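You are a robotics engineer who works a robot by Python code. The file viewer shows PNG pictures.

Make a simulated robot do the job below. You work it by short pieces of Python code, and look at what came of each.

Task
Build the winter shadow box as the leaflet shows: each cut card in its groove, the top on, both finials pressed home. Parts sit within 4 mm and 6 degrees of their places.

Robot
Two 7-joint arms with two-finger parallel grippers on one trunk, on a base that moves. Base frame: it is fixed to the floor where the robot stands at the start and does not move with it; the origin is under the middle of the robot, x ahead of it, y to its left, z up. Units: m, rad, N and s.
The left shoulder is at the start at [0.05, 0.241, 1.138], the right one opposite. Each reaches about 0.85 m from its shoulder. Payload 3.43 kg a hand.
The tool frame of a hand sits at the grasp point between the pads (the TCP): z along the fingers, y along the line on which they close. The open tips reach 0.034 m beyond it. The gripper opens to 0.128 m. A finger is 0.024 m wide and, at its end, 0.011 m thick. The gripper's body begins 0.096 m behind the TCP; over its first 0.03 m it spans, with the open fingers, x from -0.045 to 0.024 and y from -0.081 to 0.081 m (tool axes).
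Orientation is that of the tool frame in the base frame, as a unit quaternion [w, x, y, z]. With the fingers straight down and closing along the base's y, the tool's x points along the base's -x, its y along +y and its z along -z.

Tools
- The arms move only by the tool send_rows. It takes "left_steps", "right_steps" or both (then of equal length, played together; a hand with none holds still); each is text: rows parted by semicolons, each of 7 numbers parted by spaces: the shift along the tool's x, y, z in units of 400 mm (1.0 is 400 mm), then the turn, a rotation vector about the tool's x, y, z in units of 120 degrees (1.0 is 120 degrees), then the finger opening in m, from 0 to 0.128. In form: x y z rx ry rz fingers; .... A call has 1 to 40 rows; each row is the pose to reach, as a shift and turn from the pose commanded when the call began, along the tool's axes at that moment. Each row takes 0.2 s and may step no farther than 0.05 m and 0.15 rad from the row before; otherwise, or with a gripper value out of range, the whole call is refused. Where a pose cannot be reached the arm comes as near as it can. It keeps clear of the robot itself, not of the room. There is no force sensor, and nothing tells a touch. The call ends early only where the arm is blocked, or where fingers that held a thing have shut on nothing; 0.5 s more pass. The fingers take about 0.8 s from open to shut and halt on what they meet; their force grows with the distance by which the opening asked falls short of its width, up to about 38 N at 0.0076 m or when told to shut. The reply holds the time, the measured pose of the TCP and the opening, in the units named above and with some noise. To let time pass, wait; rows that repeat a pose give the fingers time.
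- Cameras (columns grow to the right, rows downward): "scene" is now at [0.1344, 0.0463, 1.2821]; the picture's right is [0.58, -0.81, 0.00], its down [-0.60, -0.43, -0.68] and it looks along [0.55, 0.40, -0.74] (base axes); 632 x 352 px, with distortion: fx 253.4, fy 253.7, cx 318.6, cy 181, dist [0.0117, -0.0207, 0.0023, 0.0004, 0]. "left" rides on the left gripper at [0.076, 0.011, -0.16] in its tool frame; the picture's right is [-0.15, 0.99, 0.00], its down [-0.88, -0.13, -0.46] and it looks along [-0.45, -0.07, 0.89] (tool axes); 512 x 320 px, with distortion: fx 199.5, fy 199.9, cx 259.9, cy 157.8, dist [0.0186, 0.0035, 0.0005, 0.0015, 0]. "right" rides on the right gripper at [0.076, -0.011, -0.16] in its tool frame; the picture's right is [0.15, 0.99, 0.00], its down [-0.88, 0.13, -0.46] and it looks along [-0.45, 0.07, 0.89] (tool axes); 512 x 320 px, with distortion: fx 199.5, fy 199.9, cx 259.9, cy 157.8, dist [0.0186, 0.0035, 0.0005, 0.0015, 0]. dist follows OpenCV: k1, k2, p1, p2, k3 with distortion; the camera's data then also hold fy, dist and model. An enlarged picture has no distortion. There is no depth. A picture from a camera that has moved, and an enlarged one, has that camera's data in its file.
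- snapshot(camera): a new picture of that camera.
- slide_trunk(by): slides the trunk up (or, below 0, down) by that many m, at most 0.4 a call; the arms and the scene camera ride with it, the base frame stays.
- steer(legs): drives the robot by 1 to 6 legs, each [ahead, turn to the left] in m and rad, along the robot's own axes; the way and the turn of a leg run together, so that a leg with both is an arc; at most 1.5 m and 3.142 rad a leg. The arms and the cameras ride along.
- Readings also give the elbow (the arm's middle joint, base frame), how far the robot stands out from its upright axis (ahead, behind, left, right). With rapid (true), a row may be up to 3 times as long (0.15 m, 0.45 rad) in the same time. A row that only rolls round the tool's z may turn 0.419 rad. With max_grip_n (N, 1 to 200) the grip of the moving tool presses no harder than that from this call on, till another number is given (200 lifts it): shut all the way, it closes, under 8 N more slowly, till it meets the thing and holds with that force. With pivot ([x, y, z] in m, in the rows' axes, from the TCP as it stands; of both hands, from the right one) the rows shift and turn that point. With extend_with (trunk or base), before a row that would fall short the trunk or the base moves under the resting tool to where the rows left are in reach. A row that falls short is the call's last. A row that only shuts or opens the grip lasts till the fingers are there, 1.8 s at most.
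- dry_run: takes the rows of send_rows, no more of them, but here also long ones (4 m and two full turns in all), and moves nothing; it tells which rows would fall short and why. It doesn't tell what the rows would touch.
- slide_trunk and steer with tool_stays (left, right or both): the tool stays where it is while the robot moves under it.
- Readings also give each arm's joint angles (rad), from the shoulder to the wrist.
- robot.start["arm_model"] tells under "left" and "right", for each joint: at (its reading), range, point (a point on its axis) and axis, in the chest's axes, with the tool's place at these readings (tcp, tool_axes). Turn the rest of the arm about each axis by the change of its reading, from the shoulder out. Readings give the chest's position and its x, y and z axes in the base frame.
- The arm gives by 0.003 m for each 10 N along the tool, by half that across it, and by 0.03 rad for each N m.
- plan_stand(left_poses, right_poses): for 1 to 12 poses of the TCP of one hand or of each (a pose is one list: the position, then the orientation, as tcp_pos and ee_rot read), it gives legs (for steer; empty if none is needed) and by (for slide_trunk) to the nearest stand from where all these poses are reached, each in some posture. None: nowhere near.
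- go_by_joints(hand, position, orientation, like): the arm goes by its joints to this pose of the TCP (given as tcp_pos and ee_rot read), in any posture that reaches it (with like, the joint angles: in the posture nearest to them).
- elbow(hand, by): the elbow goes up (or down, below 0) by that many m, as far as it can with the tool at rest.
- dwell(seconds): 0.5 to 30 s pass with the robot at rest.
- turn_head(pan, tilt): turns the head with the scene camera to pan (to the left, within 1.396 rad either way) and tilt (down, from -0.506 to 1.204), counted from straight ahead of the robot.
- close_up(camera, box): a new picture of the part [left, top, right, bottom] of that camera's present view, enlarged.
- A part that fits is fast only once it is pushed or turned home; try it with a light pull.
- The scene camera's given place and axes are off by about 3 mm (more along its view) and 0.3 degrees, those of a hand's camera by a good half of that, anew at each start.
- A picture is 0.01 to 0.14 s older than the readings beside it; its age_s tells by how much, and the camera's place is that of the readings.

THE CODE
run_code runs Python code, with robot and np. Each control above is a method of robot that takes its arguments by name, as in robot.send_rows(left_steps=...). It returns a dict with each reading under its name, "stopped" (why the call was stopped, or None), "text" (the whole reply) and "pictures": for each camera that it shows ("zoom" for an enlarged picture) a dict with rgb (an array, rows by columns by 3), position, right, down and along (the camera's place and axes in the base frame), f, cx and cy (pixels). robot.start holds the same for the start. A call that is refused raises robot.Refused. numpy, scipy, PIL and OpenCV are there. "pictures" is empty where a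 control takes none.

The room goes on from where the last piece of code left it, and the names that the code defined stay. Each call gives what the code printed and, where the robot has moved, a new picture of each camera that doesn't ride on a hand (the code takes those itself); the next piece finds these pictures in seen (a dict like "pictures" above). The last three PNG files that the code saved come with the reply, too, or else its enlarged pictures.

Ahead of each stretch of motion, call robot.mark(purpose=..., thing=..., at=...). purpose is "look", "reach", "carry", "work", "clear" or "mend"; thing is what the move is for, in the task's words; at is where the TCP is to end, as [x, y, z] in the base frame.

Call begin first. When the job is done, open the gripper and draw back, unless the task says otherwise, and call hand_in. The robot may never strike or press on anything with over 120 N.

Request:
begin()

```text
The code runs in /workdir/runs/start0.
time: 0.0
left_tcp_pos: [0.3878, 0.3613, 1.1342]
left_ee_rot: [-0.001, 0.0, 1.0, 0.0]
left_grip_width: 0.1281
left_joint angles: [-0.232, 2.244, 0.532, 1.728, 2.253, -1.662, 0.452]
left_elbow: [0.1129, 0.4765, 1.3316]
right_tcp_pos: [0.3712, 0.0363, 1.1044]
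right_ee_rot: [0.001, 0.0, 1.0, 0.001]
right_grip_width: 0.1278
right_joint angles: [1.897, 0.084, -1.288, 1.522, -1.244, 1.88, -1.604]
right_elbow: [0.3418, -0.2501, 1.245]
trunk travel left (down, up): [-0.309, 0.092]
robot x, y, heading: [0.0029, 0.0003, -0.003]
stands out: [0.433, 0.28, 0.551, 0.307]
chest position: [-0.001, 0.0001, 1.1387]
chest axes: [[1.0, 0.0, 0.0], [0.0, 1.0, 0.0], [0.0, 0.0, 1.0]]
head pan, tilt: [0.623, 0.827]
at 0 s; pictures: scene
```

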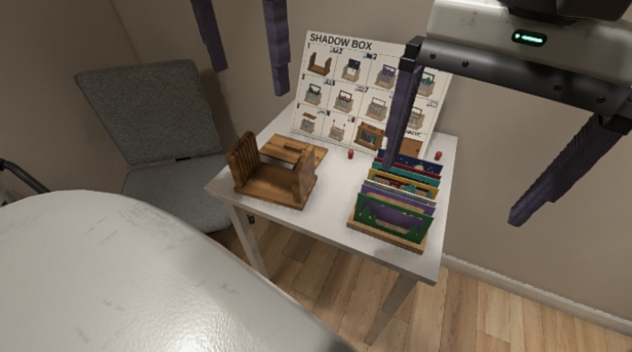

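```python
from PIL import Image
import cv2, json
print(robot.start.keys())
print(robot.start['arm_model'])
p=robot.start['pictures']['scene']
print({k:v for k,v in p.items() if k!='rgb'})
r=robot.close_up(camera='scene', box=[285,20,455,170])
print(r['text'])
z=r['pictures']['zoom']; print(z['rgb'].shape,{k:v for k,v in z.items() if k!='rgb'})
Image.fromarray(z['rgb']).save('a.png')
for c in ['left','right']:
    r=robot.snapshot(camera=c)
    Image.fromarray(r['pictures'][c]['rgb']).save(c+'.png')
```

```text
dict_keys(['stopped', 'text', 'time', 'left_tcp_pos', 'left_ee_rot', 'left_grip_width', 'left_joint angles', 'left_elbow', 'right_tcp_pos', 'right_ee_rot', 'right_grip_width', 'right_joint angles', 'right_elbow', 'trunk travel left (down, up)', 'robot x, y, heading', 'stands out', 'chest position', 'chest axes', 'head pan, tilt', 'pictures', 'arm_model'])
{'left': {'at': [-0.23161, 2.24362, 0.53163, 1.72718, 2.25357, -1.66138, 0.45221], 'range': [[-1.15192, 2.96706], [-0.40143, 2.56563], [-2.56563, 2.56563], [0.03491, 2.51327], [-2.86234, 2.86234], [-2.00713, 2.00713], [-3.00197, 3.00197]], 'point': [[0.05, 0.1767, 0.0], [0.05, 0.2411, 0.0], [0.0633, 0.3139, 0.0564], [0.1129, 0.4773, 0.1918], [0.2047, 0.4501, 0.2131], [0.3876, 0.3616, 0.2317], [0.3876, 0.3615, 0.1767]], 'axis': [[0.0, -1.0, 0.0], [0.9733, 0.0, -0.2295], [-0.143, -0.7821, -0.6066], [0.3387, 0.5372, -0.7725], [-0.8963, 0.4339, -0.0912], [-0.4357, -0.9001, -0.0002], [-0.0007, 0.0001, 1.0]], 'slides': [False, False, False, False, False, False, False], 'tcp': [0.3877, 0.3615, -0.0043], 'tool_axes': [[-1.0, -0.0014, -0.0007], [-0.0014, 1.0, -0.0001], [0.0007, -0.0001, -1.0]]}, 'right': {'at': [1.89787, 0.08412, -1.28788, 1.52263, -1.24407, 1.8792, -1.60466], 'range': [[-1.15192, 2.96706], [-0.40143, 2.56563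], [-2.56563, 2.56563], [0.03491, 2.51327], [-2.86234, 2.86234], [-2.00713, 2.00713], [-3.00197, 3.00197]], 'point': [[0.05, -0.1768, 0.0], [0.05, -0.2412, 0.0], [0.1378, -0.249, 0.0298], [0.3423, -0.2481, 0.1051], [0.3642, -0.1593, 0.1405], [0.3708, 0.0348, 0.2028], [0.3708, 0.0349, 0.1478]], 'axis': [[0.0, -1.0, 0.0], [0.3213, 0.0, -0.947], [0.9436, -0.084, 0.3202], [-0.3307, -0.2781, 0.9018], [0.0321, 0.9517, 0.3053], [-0.9994, 0.0338, -0.0002], [0.0002, 0.0018, -1.0]], 'slides': [False, False, False, False, False, False, False], 'tcp': [0.3708, 0.0353, -0.0332], 'tool_axes': [[-1.0, -0.0001, -0.0002], [-0.0001, 1.0, 0.0018], [0.0002, 0.0018, -1.0]]}}
{'position': array([0.1344, 0.0463, 1.2821]), 'right': array([ 0.584 , -0.8118,  0.    ]), 'down': array([-0.5975, -0.4299, -0.6769]), 'along': array([ 0.5495,  0.3953, -0.7361]), 'f': 253.4, 'cx': 318.6, 'cy': 181.0, 'fy': 253.7, 'dist': array([ 0.0117, -0.0207,  0.0023,  0.0004,  0.    ]), 'model': 'radial', 'age_s': 0.037}
2.33 times; it has an f, cx and cy of its own
(351, 632, 3) {'position': array([0.1344, 0.0463, 1.2821]), 'right': array([ 0.584 , -0.8118,  0.    ]), 'down': array([-0.5975, -0.4299, -0.6769]), 'along': array([ 0.5495,  0.3953, -0.7361]), 'f': 589.3, 'cx': 195.9, 'cy': 376.5, 'age_s': 0.037}
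at 0 s; pictures: a.png, left.png, right.png
```

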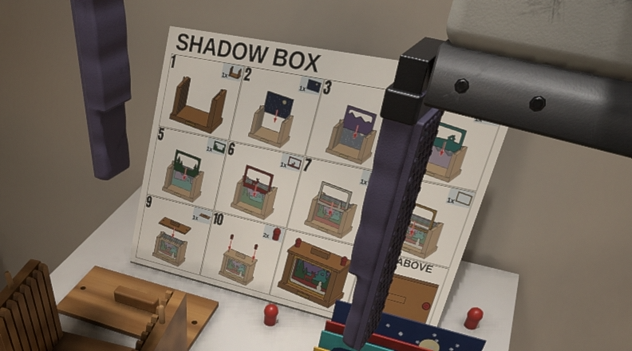

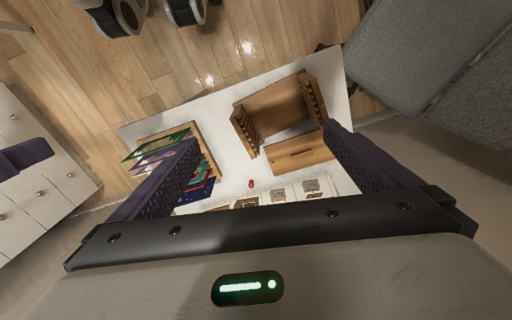

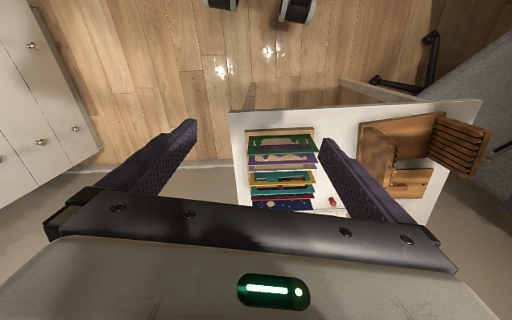

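```python
def zoom(cam, box, name=None, up=2):
    r=robot.close_up(camera=cam, box=box)
    z=r['pictures']['zoom']
    if name:
        im=Image.fromarray(z['rgb'])
        if up!=1: im=im.resize((im.width*up,im.height*up),Image.LANCZOS)
        im.save(name)
    return z
z1=zoom('scene',[295,38,400,96],'a.png')
z2=zoom('scene',[290,75,395,133],'b.png')
z3=zoom('scene',[345,100,450,158],'c.png')
```

```text
at 0 s; pictures: a.png, b.png, c.png
```

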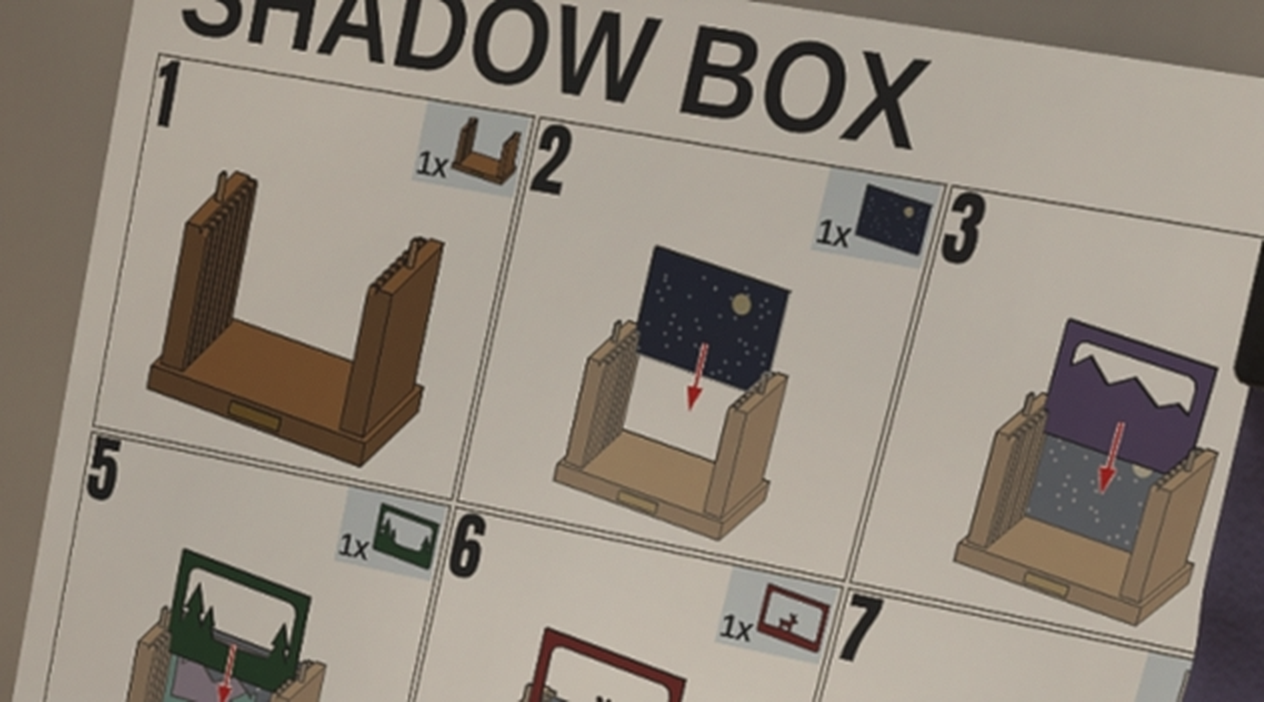

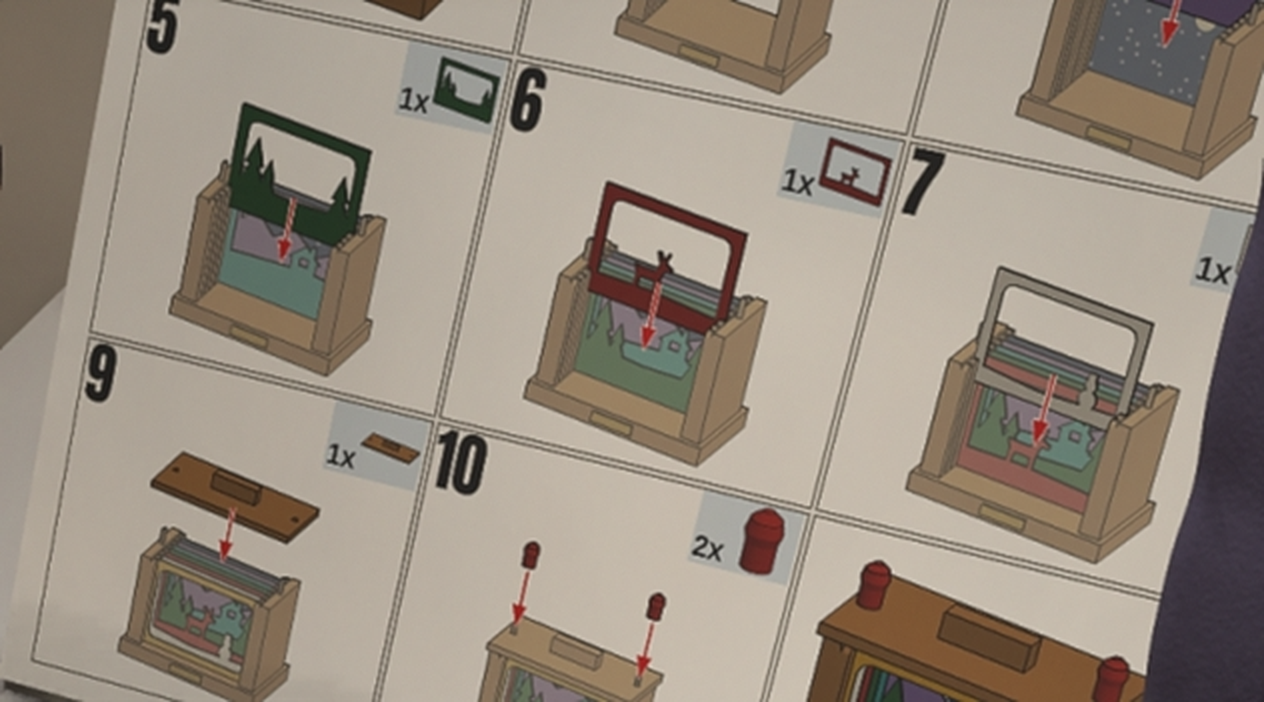

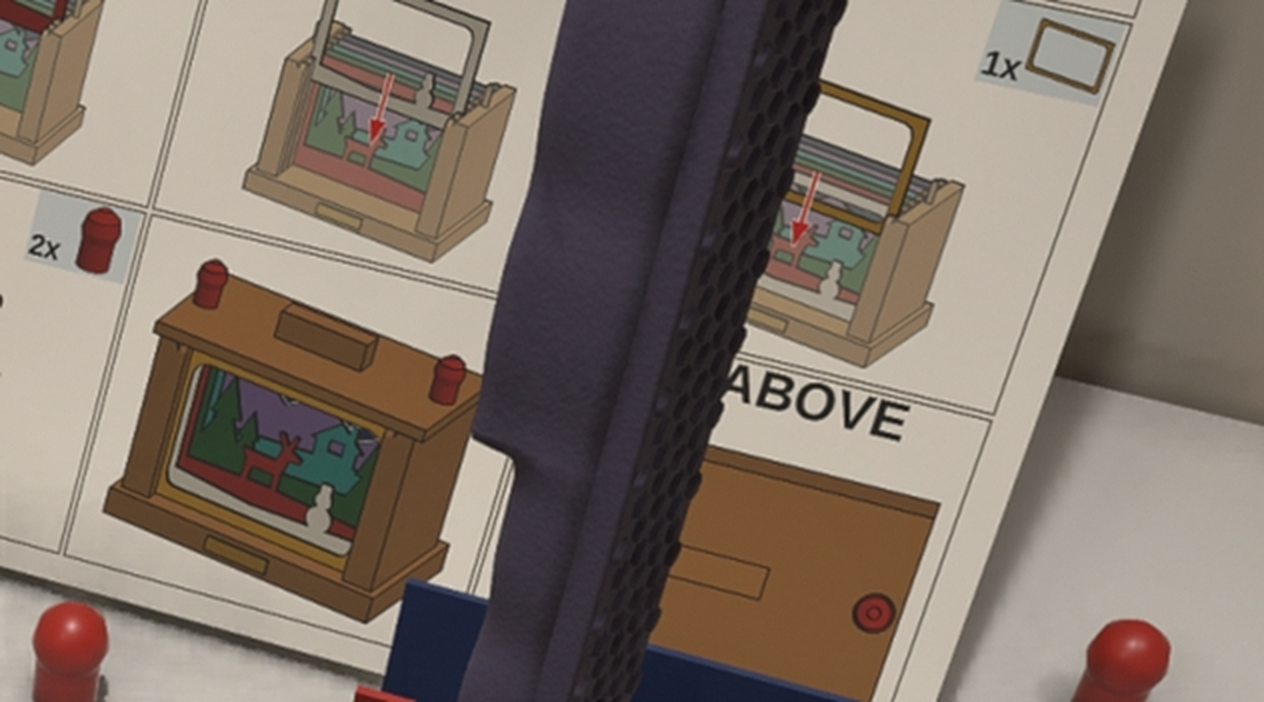

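```python
z1=zoom('scene',[335,140,455,260],'a.png')
z2=zoom('scene',[215,120,335,215],'b.png')
z3=zoom('scene',[385,55,475,105],'c.png')
```

```text
at 0 s; pictures: a.png, b.png, c.png
```

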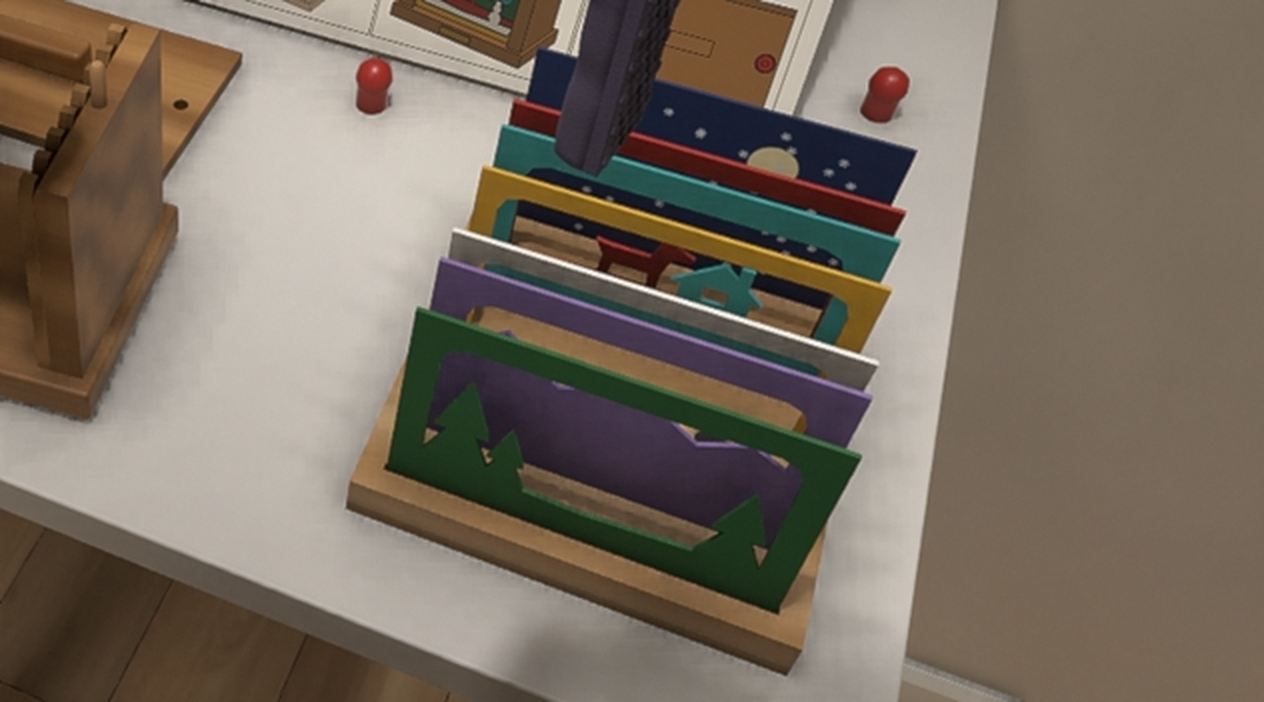

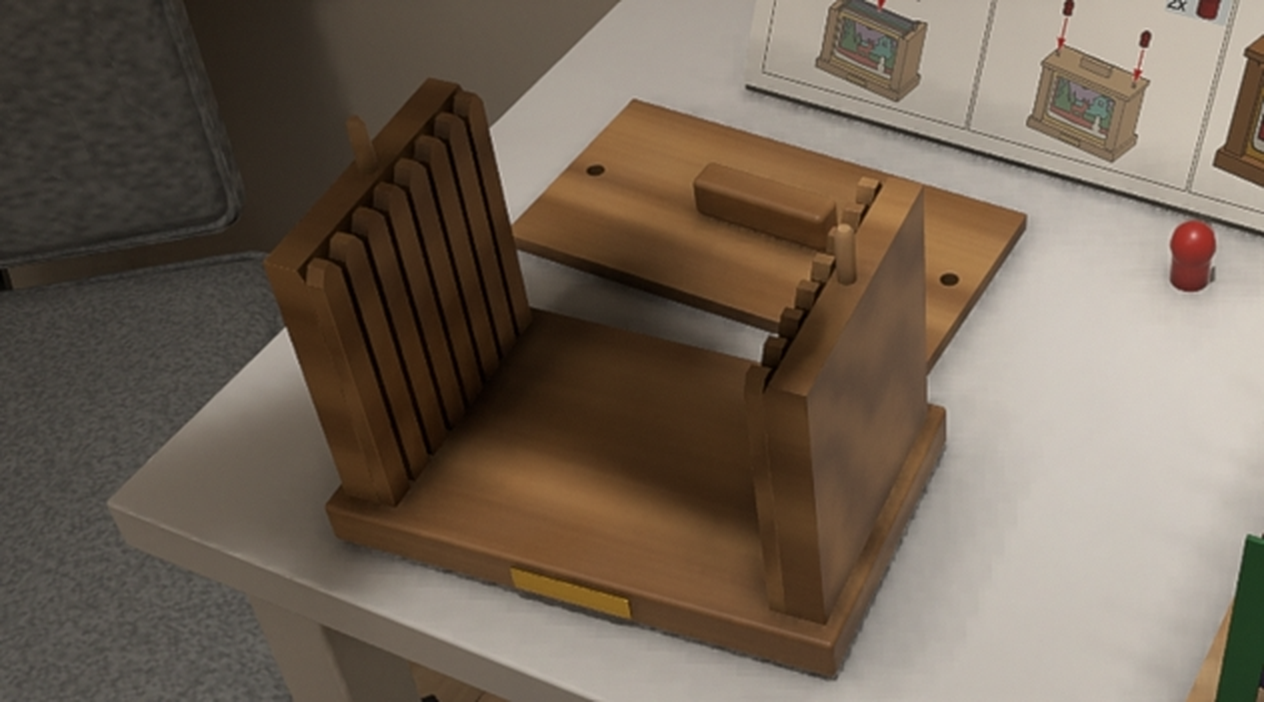

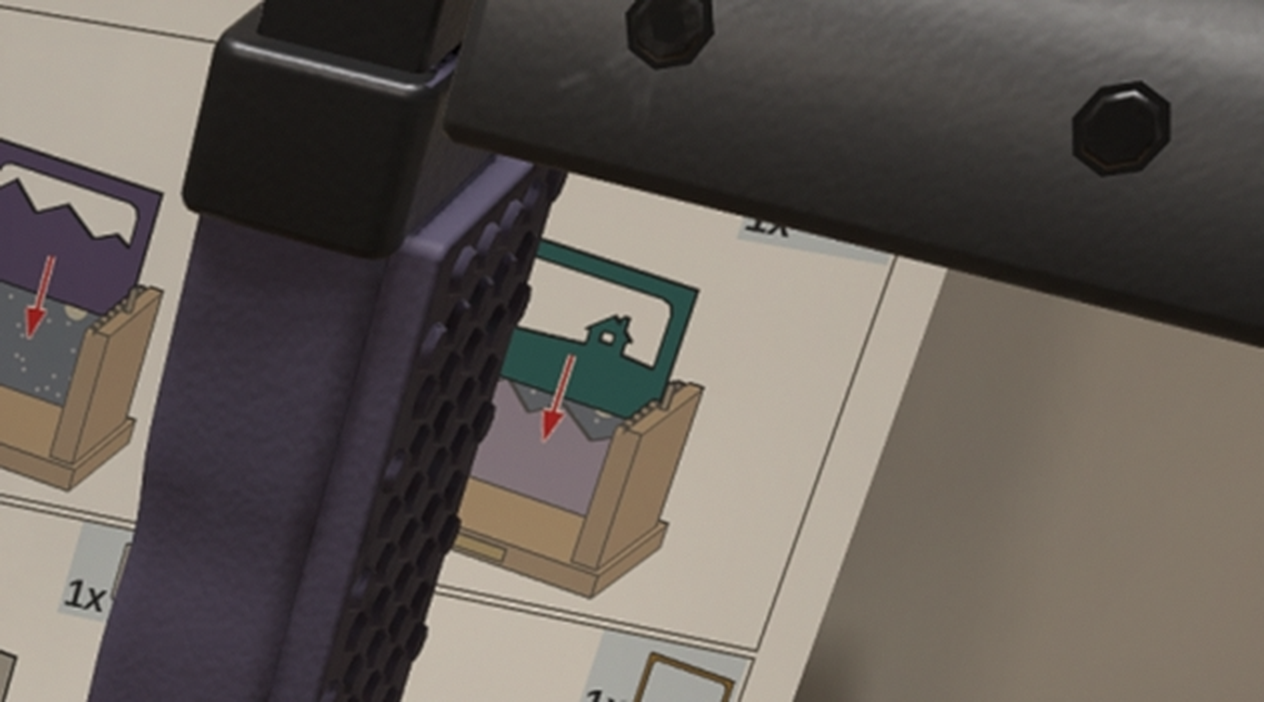

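```python
zl1=zoom('left',[220,62,350,182],'a.png')
zr1=zoom('right',[230,120,350,215],'b.png')
zr2=zoom('right',[350,105,500,205],'c.png')
```

```text
at 0 s; pictures: a.png, b.png, c.png
```

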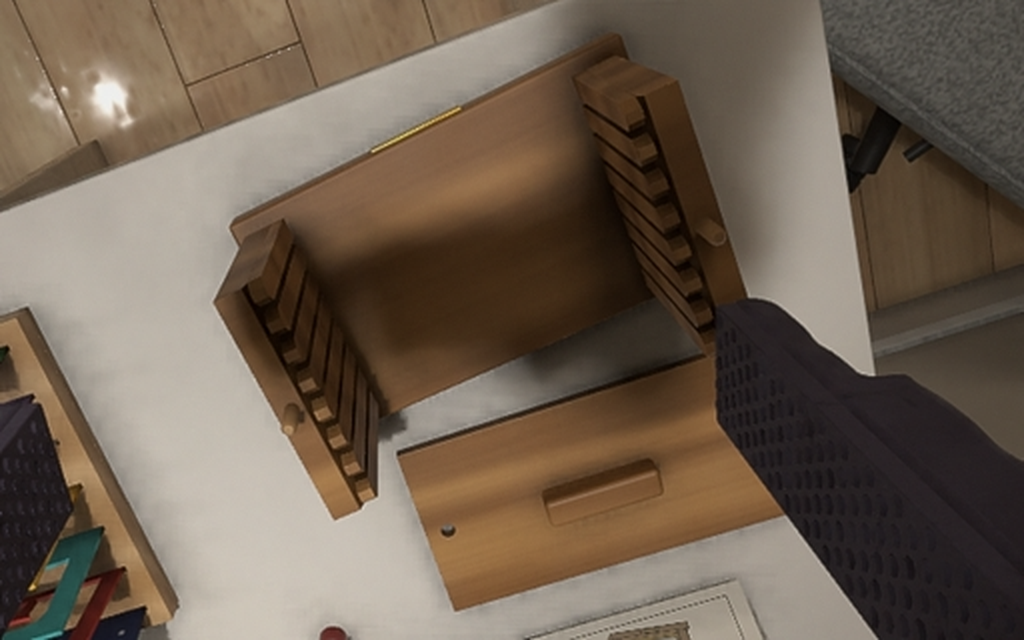

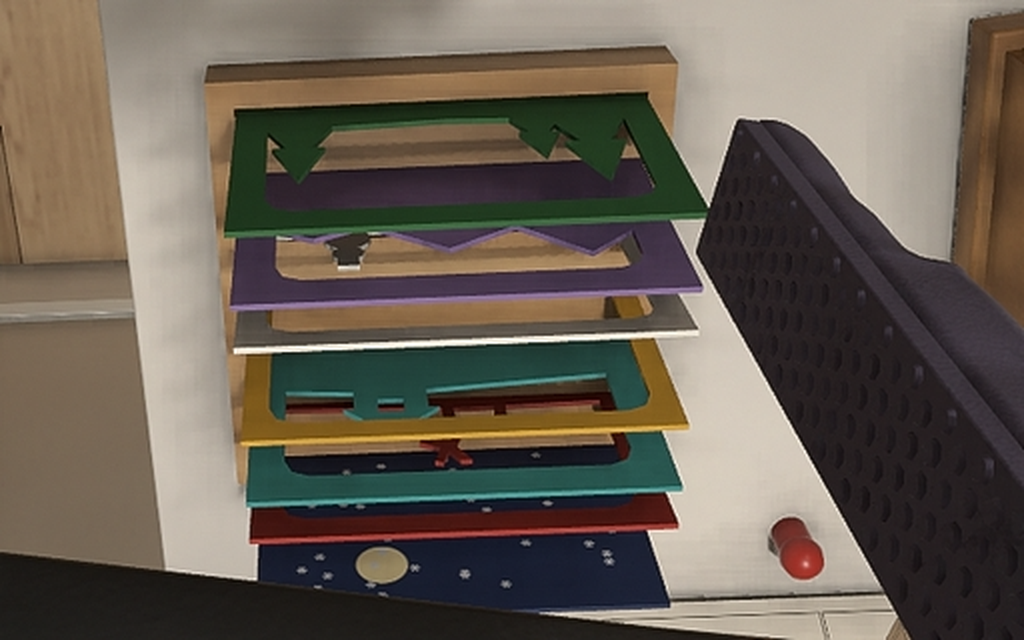

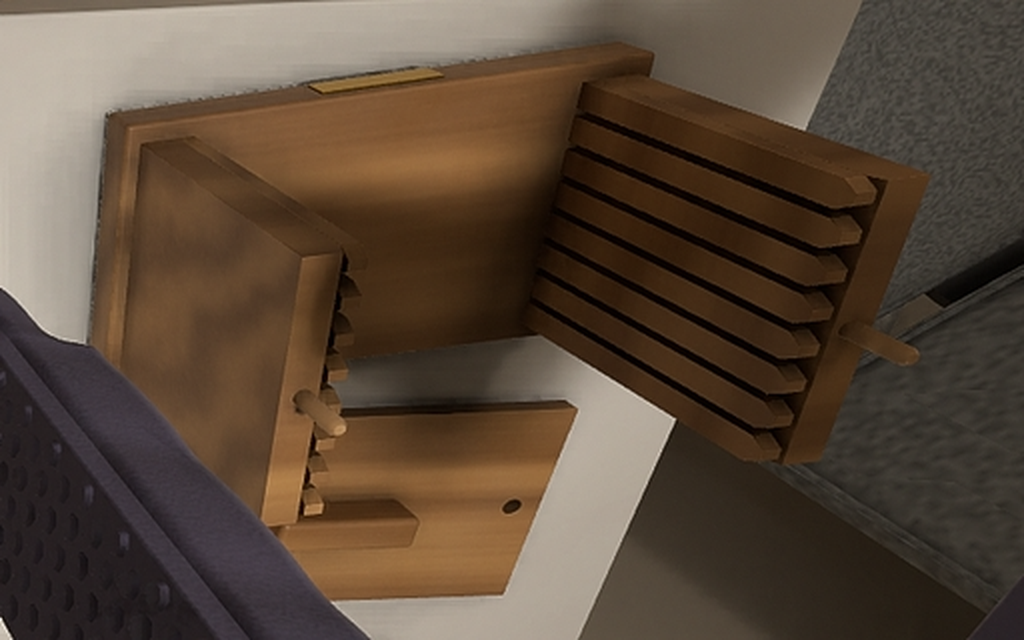

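```python
from scipy.spatial.transform import Rotation as Rot
from scipy.optimize import least_squares
np.set_printoptions(precision=4,suppress=True,linewidth=160)
def ray(z,U,V,up=2):
    u=(U+0.5)/up-0.5; v=(V+0.5)/up-0.5
    x=(u-z['cx'])/z['f']; y=(v-z['cy'])/z.get('fy',z['f'])
    if 'dist' in z:
        K=np.array([[z['f'],0,z['cx']],[0,z['fy'],z['cy']],[0,0,1.]])
        x,y=cv2.undistortPoints(np.array([[[u,v]]],float),K,np.array(z['dist']))[0,0]
    d=x*np.array(z['right'])+y*np.array(z['down'])+np.array(z['along'])
    return np.array(z['position']), d/np.linalg.norm(d)
def proj(z,P,up=2):
    P=np.atleast_2d(P)-z['position']
    x=P@z['right']/(P@z['along']); y=P@z['down']/(P@z['along'])
    if 'dist' in z:
        k1,k2,p1,p2,k3=z['dist']; r2=x*x+y*y; g=1+k1*r2+k2*r2*r2+k3*r2**3
        x,y=x*g+2*p1*x*y+p2*(r2+2*x*x), y*g+p1*(r2+2*y*y)+2*p2*x*y
    u=x*z['f']+z['cx']; v=y*z.get('fy',z['f'])+z['cy']
    return np.stack([(u+0.5)*up-0.5,(v+0.5)*up-0.5],1)
def tri(*obs):
    A=np.zeros((3,3));b=np.zeros(3);R=[]
    for o in obs:
        p,d=ray(*o);M=np.eye(3)-np.outer(d,d);A+=M;b+=M@p;R.append((M,p))
    X=np.linalg.solve(A,b)
    return X,np.array([np.linalg.norm(M@(X-p))*1000 for M,p in R])
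def onz(z,U,V,h,up=2):
    p,d=ray(z,U,V,up); return p+d*(h-p[2])/d[2]
zs_rack,zs_box=z1,z2
print('R peg tip',tri((zs_box,843,229),(zl1,289,429),(zr2,338,426)))
print('L peg tip',tri((zs_box,355,119),(zl1,720,238),(zr2,915,357)))
print('R wall top front outer',tri((zs_box,807,395),(zl1,215,301),(zr2,302,256)))
print('R wall top back outer',tri((zs_box,923,184),(zl1,335,519),(zr2,265,526)))
print('L wall top front outer',tri((zs_box,265,262),(zl1,678,81),(zr2,928,176)))
print('L wall top back outer',tri((zs_box,430,78),(zr2,820,461)))
print('base top front R',tri((zs_box,836,645),(zl1,230,227),(zr2,125,126)))
print('base top front L',tri((zs_box,326,507),(zl1,620,35),(zr2,654,52)))
print('base bottom front R',tri((zs_box,835,679),(zr2,107,113)))
print('top hole R',tri((zs_box,949,279),(zl1,448,531)))
print('top hole L',tri((zs_box,595,170),(zr2,512,506)))
print('top back R',tri((zs_box,1026,213),(zl1,455,610)))
print('top back L',tri((zs_box,634,99),(zr2,503,594)))
print('finial',tri((zs_box,1192,243),(zr1,802,558)))
cards={'green':((417,308),(861,456),(709,216),(224,235)),'purple':((441,258),(872,396),(703,290),(231,307)),'white':((454,229),(879,362),(698,332),(234,351)),
'yellow':((484,167),(892,289),(689,428),(241,443)),'teal':((502,125),(901,240),(683,488),(246,505)),'red':((514,99),(907,211),(678,526),(249,542)),'navy':((539,48),(917,151),(669,606),None)}
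for k,(a,b,c,d) in cards.items():
    print(k,tri((zs_rack,*a),(zr1,*c)), tri((zs_rack,*b),(zr1,*d)) if d else None)
print('green bottom',tri((zs_rack,387,467),(zr1,647,94)),tri((zs_rack,779,611),(zr1,235,110)))
print('rack top front',tri((zs_rack,349,482),(zr1,678,62)),tri((zs_rack,801,651),(zr1,205,83)))
print('rack bot front',tri((zs_rack,347,508),(zr1,667,46)),tri((zs_rack,788,675),(zr1,207,66)))
```

```text
R peg tip (array([0.4599, 0.3184, 0.9218]), array([2.9376, 1.6216, 1.6413]))
L peg tip (array([0.4119, 0.4779, 0.9215]), array([2.6331, 0.9039, 2.4908]))
R wall top front outer (array([0.4138, 0.2971, 0.9021]), array([2.0749, 0.9702, 1.5104]))
R wall top back outer (array([0.5099, 0.3268, 0.9027]), array([3.2966, 1.4866, 2.4018]))
L wall top front outer (array([0.362 , 0.4694, 0.9013]), array([2.1444, 0.5709, 2.3059]))
L wall top back outer (array([0.4625, 0.5073, 0.8946]), array([2.8092, 2.8092]))
base top front R (array([0.4093, 0.2899, 0.7932]), array([1.4436, 0.7172, 0.9325]))
base top front L (array([0.3536, 0.4718, 0.7927]), array([1.7875, 0.7835, 1.7188]))
base bottom front R (array([0.4133, 0.2972, 0.7635]), array([0.4463, 0.4463]))
top hole R (array([0.5869, 0.3718, 0.7801]), array([2.8431, 2.8431]))
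top hole L (array([0.5652, 0.5505, 0.7662]), array([2.4011, 2.4011]))
top back R (array([0.638 , 0.3697, 0.7803]), array([2.5888, 2.5888]))
top back L (array([0.6139, 0.5723, 0.7658]), array([2.9051, 2.9051]))
finial (array([0.6752, 0.3137, 0.7651]), array([0.9623, 0.9623]))
green (array([0.4635, 0.1796, 0.871 ]), array([0.4499, 0.4499])) (array([0.4935, 0.0265, 0.8709]), array([2.114, 2.114]))
purple (array([0.4903, 0.1849, 0.8708]), array([0.034, 0.034])) (array([0.5198, 0.0318, 0.8713]), array([1.9731, 1.9731]))
white (array([0.5068, 0.1882, 0.87  ]), array([0.1896, 0.1896])) (array([0.5382, 0.0348, 0.8689]), array([1.8146, 1.8146]))
yellow (array([0.5474, 0.1969, 0.8663]), array([0.4803, 0.4803])) (array([0.5785, 0.042 , 0.8653]), array([1.7943, 1.7943]))
teal (array([0.5737, 0.2024, 0.866 ]), array([0.2308, 0.2308])) (array([0.6073, 0.0473, 0.8634]), array([1.7135, 1.7135]))
red (array([0.5916, 0.2058, 0.8652]), array([0.0501, 0.0501])) (array([0.6249, 0.0504, 0.8626]), array([1.5601, 1.5601]))
navy (array([0.6333, 0.2145, 0.8607]), array([0.5044, 0.5044])) None
green bottom (array([0.455 , 0.1769, 0.7823]), array([0.3479, 0.3479])) (array([0.4841, 0.0245, 0.7832]), array([1.9486, 1.9486]))
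rack top front (array([0.4419, 0.1863, 0.7791]), array([0.4735, 0.4735])) (array([0.477 , 0.0118, 0.7776]), array([1.9149, 1.9149]))
rack bot front (array([0.4412, 0.1855, 0.7622]), array([0.0621, 0.0621])) (array([0.4763, 0.0113, 0.7604]), array([1.8371, 1.8371]))
at 0 s; pictures: none, as the robot has not moved
```

```python
import time
t=time.time()
zA=zoom('left',[285,65,345,118],'a.png')
zB=zoom('left',[215,105,275,158],'b.png')
zC=zoom('right',[425,125,505,178],'c.png')
print(time.time()-t)
for z in (zl1,zA,zB,zr1,zr2,zC): print(z['position'],z['right'],z['along'],z['f'],z['cx'],z['cy'])
pr=robot.snapshot(camera='right')['pictures']['right']; pl=robot.snapshot(camera='left')['pictures']['left']
for uv in [(220,9),(298,22)]: print(onz(pr,*uv,0.05,1))
for uv in [(118,38),(188,26)]: print(onz(pl,*uv,0.05,1))
ps=robot.start['pictures']['scene']
for uv in [(205,188),(436,282),(458,137)]: print('table',onz(ps,*uv,0.765,1))
print('leg',onz(ps,370,343,0,1))
print('fin2',onz(zs_rack,888,85,0.79))
print('fin1',onz(zs_rack,374,75,0.79))
```

```text
1.9914026260375977
[0.3116 0.3727 1.293 ] [0.1441 0.9895 0.0012] [ 0.4523 -0.0648 -0.8895] 534.8 189.4 255.3
[0.3116 0.3727 1.293 ] [0.1441 0.9895 0.0012] [ 0.4523 -0.0648 -0.8895] 1211.0 -76.5 559.7
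[0.3116 0.3727 1.293 ] [0.1441 0.9895 0.0012] [ 0.4523 -0.0648 -0.8895] 1209.1 346.2 318.9
[0.2951 0.0231 1.265 ] [-0.1464  0.9892  0.0013] [ 0.4539  0.0683 -0.8885] 674.1 155.0 127.4
[0.2951 0.0231 1.265 ] [-0.1464  0.9892  0.0013] [ 0.4539  0.0683 -0.8885] 643.6 -261.9 168.9
[0.2951 0.0231 1.265 ] [-0.1464  0.9892  0.0013] [ 0.4539  0.0683 -0.8885] 1225.8 -967.5 198.3
[ 0.1321 -0.1985  0.05  ]
[0.1275 0.1931 0.05  ]
[ 0.1309 -0.3592  0.05  ]
[0.1293 0.0226 0.05  ]
table [0.3207 0.5584 0.765 ]
table [ 0.4344 -0.0307  0.765 ]
table [0.9491 0.0665 0.765 ]
leg [0.4512 0.0007 0.    ]
fin2 [0.7922 0.0882 0.79  ]
fin1 [0.6492 0.2998 0.79  ]
at 0 s; pictures: a.png, b.png, c.png
```

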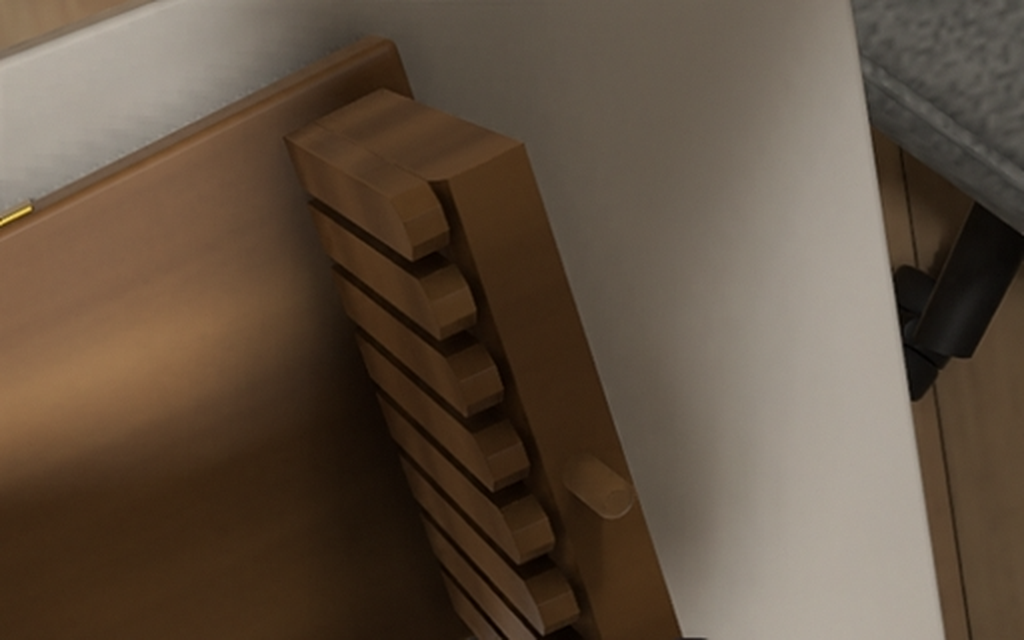

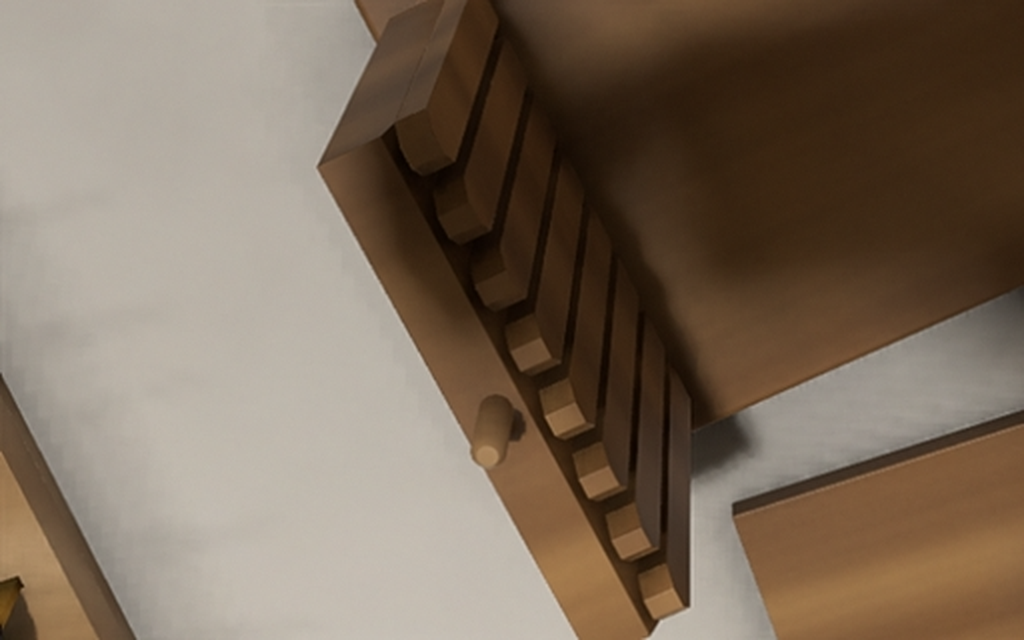

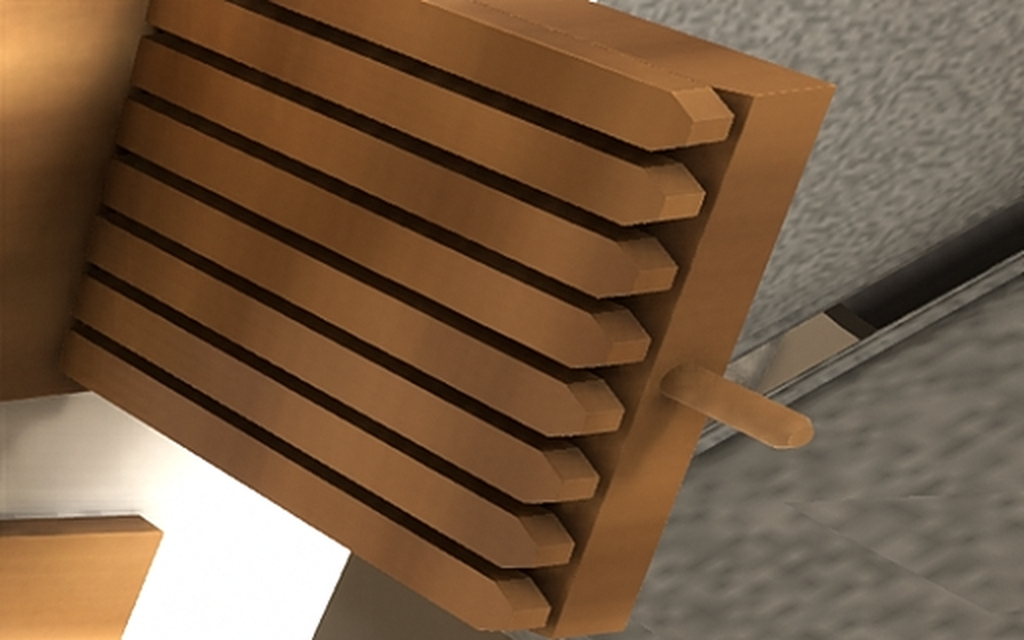

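```python
def corr(z,d):
    R=Rot.from_rotvec(d[3:6]).as_matrix()
    o=dict(z); o['position']=np.array(z['position'])+d[:3]
    for k in ('right','down','along'): o[k]=R@np.array(z[k])
    return o
def fr(x,y,a,u,w,z): 
    c,s=np.cos(a),np.sin(a); return np.array([x+c*u-s*w,y+s*u+c*w,z])
P0=dict(bx=.436,by=.398,ba=0.29,zt=.9,zb=.79,z0=.765,D=.05,W=.09,Wi=.08,pw=.083,pz=.92,BD=.057,BW=.095,
        tx=.575,ty=.46,ta=.15,tz=.775,TD=.05,TW=.092,rx=.46,ry=.1,ra=.19,rz=.78,RW=.089,cw=.078,cz=.87,gb=.01,
        f1x=.66,f1y=.3,fz=.785,Wr=.072,pit=.013,rt=.002)
for i,k in enumerate(cards): P0['u_'+k]=0.02+0.028*i; P0['w_'+k]=0
B=lambda p,u,w,z: fr(p['bx'],p['by'],p['ba'],u,w,z)
T=lambda p,u,w,z: fr(p['tx'],p['ty'],p['ta'],u,w,z)
K=lambda p,u,w,z: fr(p['rx'],p['ry'],p['ra'],u,w,z)
OBS=[]
def add(f,*o): 
    for a in o: OBS.append((f,)+a)
S,L,R_='s0','l0','r0'
add(lambda p:B(p,0,-p['pw'],p['pz']),(S,zs_box,843,229),(L,zB,487,455),(R_,zr2,338,426))
add(lambda p:B(p,0,p['pw'],p['pz']),(S,zs_box,355,119),(L,zA,618,502),(R_,zC,801,432))
add(lambda p:B(p,-p['D'],-p['W'],p['zt']),(S,zs_box,807,395),(L,zB,317,167),(R_,zr2,302,256))
add(lambda p:B(p,p['D'],-p['W'],p['zt']),(S,zs_box,923,184),(L,zl1,335,519),(R_,zr2,265,526))
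add(lambda p:B(p,-p['D'],p['W'],p['zt']),(S,zs_box,265,262),(L,zA,524,143),(R_,zC,836,86))
add(lambda p:B(p,p['D'],p['W'],p['zt']),(S,zs_box,430,78),(R_,zC,626,633))
add(lambda p:B(p,-p['D'],p['Wi'],p['zt']),(L,zA,448,180),(R_,zC,753,97))
add(lambda p:B(p,-p['D'],-p['Wi'],p['zt']),(L,zB,381,137))
add(lambda p:B(p,-p['D'],-p['W'],p['zb']),(S,zs_box,825,624),(R_,zr2,141,145))
add(lambda p:B(p,-p['D'],p['W'],p['zb']),(L,zA,383,89),(S,zs_box,344,493))
add(lambda p:B(p,-p['D'],p['Wr'],p['zb']),(L,zA,285,138),(S,zs_box,394,506),(R_,zr2,583,83))
add(lambda p:B(p,-p['BD'],-p['BW'],p['zb']),(S,zs_box,836,645),(L,zl1,230,227),(R_,zr2,125,126))
add(lambda p:B(p,-p['BD'],p['BW'],p['zb']),(S,zs_box,326,507),(R_,zr2,654,52))
add(lambda p:B(p,-p['BD'],-p['BW'],p['z0']),(S,zs_box,835,679),(R_,zr2,107,113))
add(lambda p:B(p,-p['BD'],p['BW'],p['z0']),(S,zs_box,336,539),(R_,zr2,621,42))
# rib top inner corners (left wall), front/back corner of the flat
for i,(a,b) in enumerate([((696,121),(687,145)),((671,195),(662,219)),((644,268),(635,293)),((617,341),(608,365)),((590,409),(581,433)),((565,476),(556,501)),((541,543),(532,566)),((516,606),(508,629))]):
    add(lambda p,i=i:B(p,(i-3.5)*p['pit']-p['rt'],p['Wr'],p['zt']),(R_,zC,*a))
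    add(lambda p,i=i:B(p,(i-3.5)*p['pit']+p['rt'],p['Wr'],p['zt']),(R_,zC,*b))
add(lambda p:T(p,0,-p['pw'],p['tz']),(S,zs_box,949,279),(L,zl1,448,531))
add(lambda p:T(p,0,p['pw'],p['tz']),(S,zs_box,595,170),(R_,zr2,512,506))
add(lambda p:T(p,p['TD'],-p['TW'],p['tz']),(S,zs_box,1026,213),(L,zl1,455,610))
add(lambda p:T(p,p['TD'],p['TW'],p['tz']),(S,zs_box,634,99),(R_,zr2,503,594))
add(lambda p:T(p,-p['TD'],p['TW'],p['tz']),(R_,zC,162,532))
add(lambda p:T(p,-p['TD'],-p['TW'],p['tz']),(L,zB,733,516))
add(lambda p:np.array([p['f1x'],p['f1y'],p['fz']]),(S,zs_box,1192,243),(R_,zr1,802,558))
for k,(a,b,c,d) in cards.items():
    add(lambda p,k=k:K(p,p['u_'+k],p['w_'+k]+p['cw'],p['cz']),(S,zs_rack,*a),(R_,zr1,*c))
    add(lambda p,k=k:K(p,p['u_'+k],p['w_'+k]-p['cw'],p['cz']),(S,zs_rack,*b))
    if d: add(lambda p,k=k:K(p,p['u_'+k],p['w_'+k]-p['cw'],p['cz']),(R_,zr1,*d))
add(lambda p:K(p,p['gb'],p['cw'],p['rz']),(S,zs_rack,387,467),(R_,zr1,647,94))
add(lambda p:K(p,p['gb'],-p['cw'],p['rz']),(S,zs_rack,779,611),(R_,zr1,235,110))
add(lambda p:K(p,0,p['RW'],p['rz']),(S,zs_rack,349,482),(R_,zr1,678,62))
add(lambda p:K(p,0,-p['RW'],p['rz']),(S,zs_rack,801,651),(R_,zr1,205,83))
add(lambda p:K(p,0,p['RW'],p['z0']),(S,zs_rack,347,508),(R_,zr1,667,46))
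add(lambda p:K(p,0,-p['RW'],p['z0']),(S,zs_rack,788,675),(R_,zr1,207,66))
def solve(P0,OBS,sig,extra=None):
    names=list(P0); cams=list(sig)
    def un(x): return dict(zip(names,x)),{c:x[len(names)+6*i:len(names)+6*i+6] for i,c in enumerate(cams)}
    def res(x):
        p,d=un(x); r=[]
        for f,c,z,U,V in OBS: r+=list((proj(corr(z,d[c]),f(p))[0]-[U,V])/1.5)
        for c in cams: r+=list(d[c][:3]/sig[c][0])+list(d[c][3:]/np.radians(sig[c][1]))
        for k in names:
            r.append((p[k]-P0[k])/(0.001 if k.startswith('w_') else 1))
        if extra: r+=list(extra(p))
        return np.array(r)
    s=least_squares(res,np.r_[[P0[k] for k in names],np.zeros(6*len(cams))],loss='soft_l1',x_scale=0.001)
    p,d=un(s.x); sd=np.sqrt(np.diag(np.linalg.inv(s.jac.T@s.jac)))
    return p,d,dict(zip(names,sd)),s.fun[:2*len(OBS)].reshape(-1,2)*1.5
P,Dc,SD,rr=solve(P0,OBS,{'s0':(.003,.3),'l0':(.002,.2),'r0':(.002,.2)})
for k in P: print(k,round(P[k],4),round(SD[k],4),end=' | ')
print(); print(Dc); print(np.sqrt((rr**2).mean())); print([(i,OBS[i][1],OBS[i][3:],rr[i].round(1)) for i in range(len(OBS)) if np.abs(rr[i]).max()>3])
```

```text
bx 0.4346 0.0022 | by 0.3958 0.0023 | ba 0.2951 0.0027 | zt 0.9073 0.0039 | zb 0.8005 0.0048 | z0 0.7827 0.005 | D 0.0499 0.0005 | W 0.0893 0.0009 | Wi 0.0774 0.0008 | pw 0.0825 0.0008 | pz 0.927 0.0037 | BD 0.057 0.0006 | BW 0.0944 0.0009 | tx 0.5683 0.0034 | ty 0.4504 0.0029 | ta 0.1906 0.0035 | tz 0.7887 0.0051 | TD 0.0496 0.0006 | TW 0.094 0.001 | rx 0.4504 0.0023 | ry 0.0964 0.0023 | ra 0.1925 0.003 | rz 0.8007 0.0049 | RW 0.0855 0.0009 | cw 0.0748 0.0007 | cz 0.8901 0.0041 | gb 0.0119 0.0005 | f1x 0.6496 0.0053 | f1y 0.2979 0.0029 | fz 0.7973 0.0063 | Wr 0.0699 0.0007 | pit 0.0129 0.0001 | rt 0.0022 0.0001 | u_green 0.0183 0.0008 |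 w_green 0.0001 0.0003 | u_purple 0.0443 0.001 | w_purple 0.0002 0.0003 | u_white 0.0602 0.0011 | w_white 0.0001 0.0003 | u_yellow 0.0966 0.0013 | w_yellow 0.0 0.0003 | u_teal 0.1222 0.0015 | w_teal 0.0001 0.0003 | u_red 0.1385 0.0017 | w_red -0.0001 0.0004 | u_navy 0.1743 0.002 | w_navy -0.0002 0.0004 | 
{'s0': array([-0.0012, -0.0039,  0.0046,  0.0045, -0.0038, -0.0006]), 'l0': array([ 0.0001, -0.0002, -0.0004, -0.0008,  0.0015, -0.0016]), 'r0': array([ 0.0004,  0.0017, -0.0008,  0.0004,  0.0017,  0.0015])}
1.1440184734764505
[(11, 'r0', (265, 526), array([-4.3, -0.7])), (16, 'r0', (626, 633), array([-1.8, -5.4])), (23, 's0', (344, 493), array([3.3, 0.8])), (27, 's0', (836, 645), array([-3.3,  0.7])), (29, 'r0', (125, 126), array([3.5, 0.7])), (31, 'r0', (654, 52), array([4.2, 1.4]))]
at 0 s; pictures: none, as the robot has not moved
```

```python
zf=zoom('scene',[185,30,305,100],'a.png')
zg=zoom('scene',[490,160,610,230],'b.png')
zh=zoom('scene',[410,140,470,173],'c.png')
def Rtool(yaw,lean=0.0):
    # tool x points along base direction 'yaw', z down; lean turns about the tool's y (closing axis)
    x=np.array([np.cos(yaw),np.sin(yaw),0]); z=np.array([0,0,-1.]); y=np.cross(z,x)
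    return Rot.from_matrix(np.stack([x,y,z],1))*Rot.from_rotvec([0,lean,0])
def q2R(q): return Rot.from_quat([q[1],q[2],q[3],q[0]])
def R2q(R): q=R.as_quat(); return [float(q[3]),float(q[0]),float(q[1]),float(q[2])]
for sgn in (1,-1):
    Rr=Rtool(P['ra']+sgn*np.pi/2); Rb=Rtool(P['ba']+sgn*np.pi/2)
    poses=[list(K(P,.17,0,.915))+R2q(Rr),list(K(P,.17,0,1.06))+R2q(Rr),list(K(P,.013,0,.915))+R2q(Rr),list(B(P,-.039,0,1.06))+R2q(Rb),list(B(P,-.039,0,.93))+R2q(Rb),list(T(P,0,0,.825))+R2q(Rr),[.65,.298,.82]+R2q(Rr)]
    poses=[[float(v) for v in p] for p in poses]
    print(robot.plan_stand(left_poses=poses)['text'])
    print(robot.plan_stand(left_poses=poses+[[.783,.088,.82]+R2q(Rr)])['text'])
```

```text
legs: [[0.0, -0.464], [0.1677, 0.0], [0.0, 0.464]]
by: 0.0
legs: [[0.0, -0.464], [0.1677, 0.0], [0.0, 0.202]]
by: -0.1
legs: [[0.0, -0.464], [0.1677, 0.0], [0.0, 0.464]]
by: 0.0
legs: [[0.0, -0.464], [0.1677, 0.0], [0.0, 0.202]]
by: -0.1
at 0 s; pictures: scene, a.png, b.png, c.png
```

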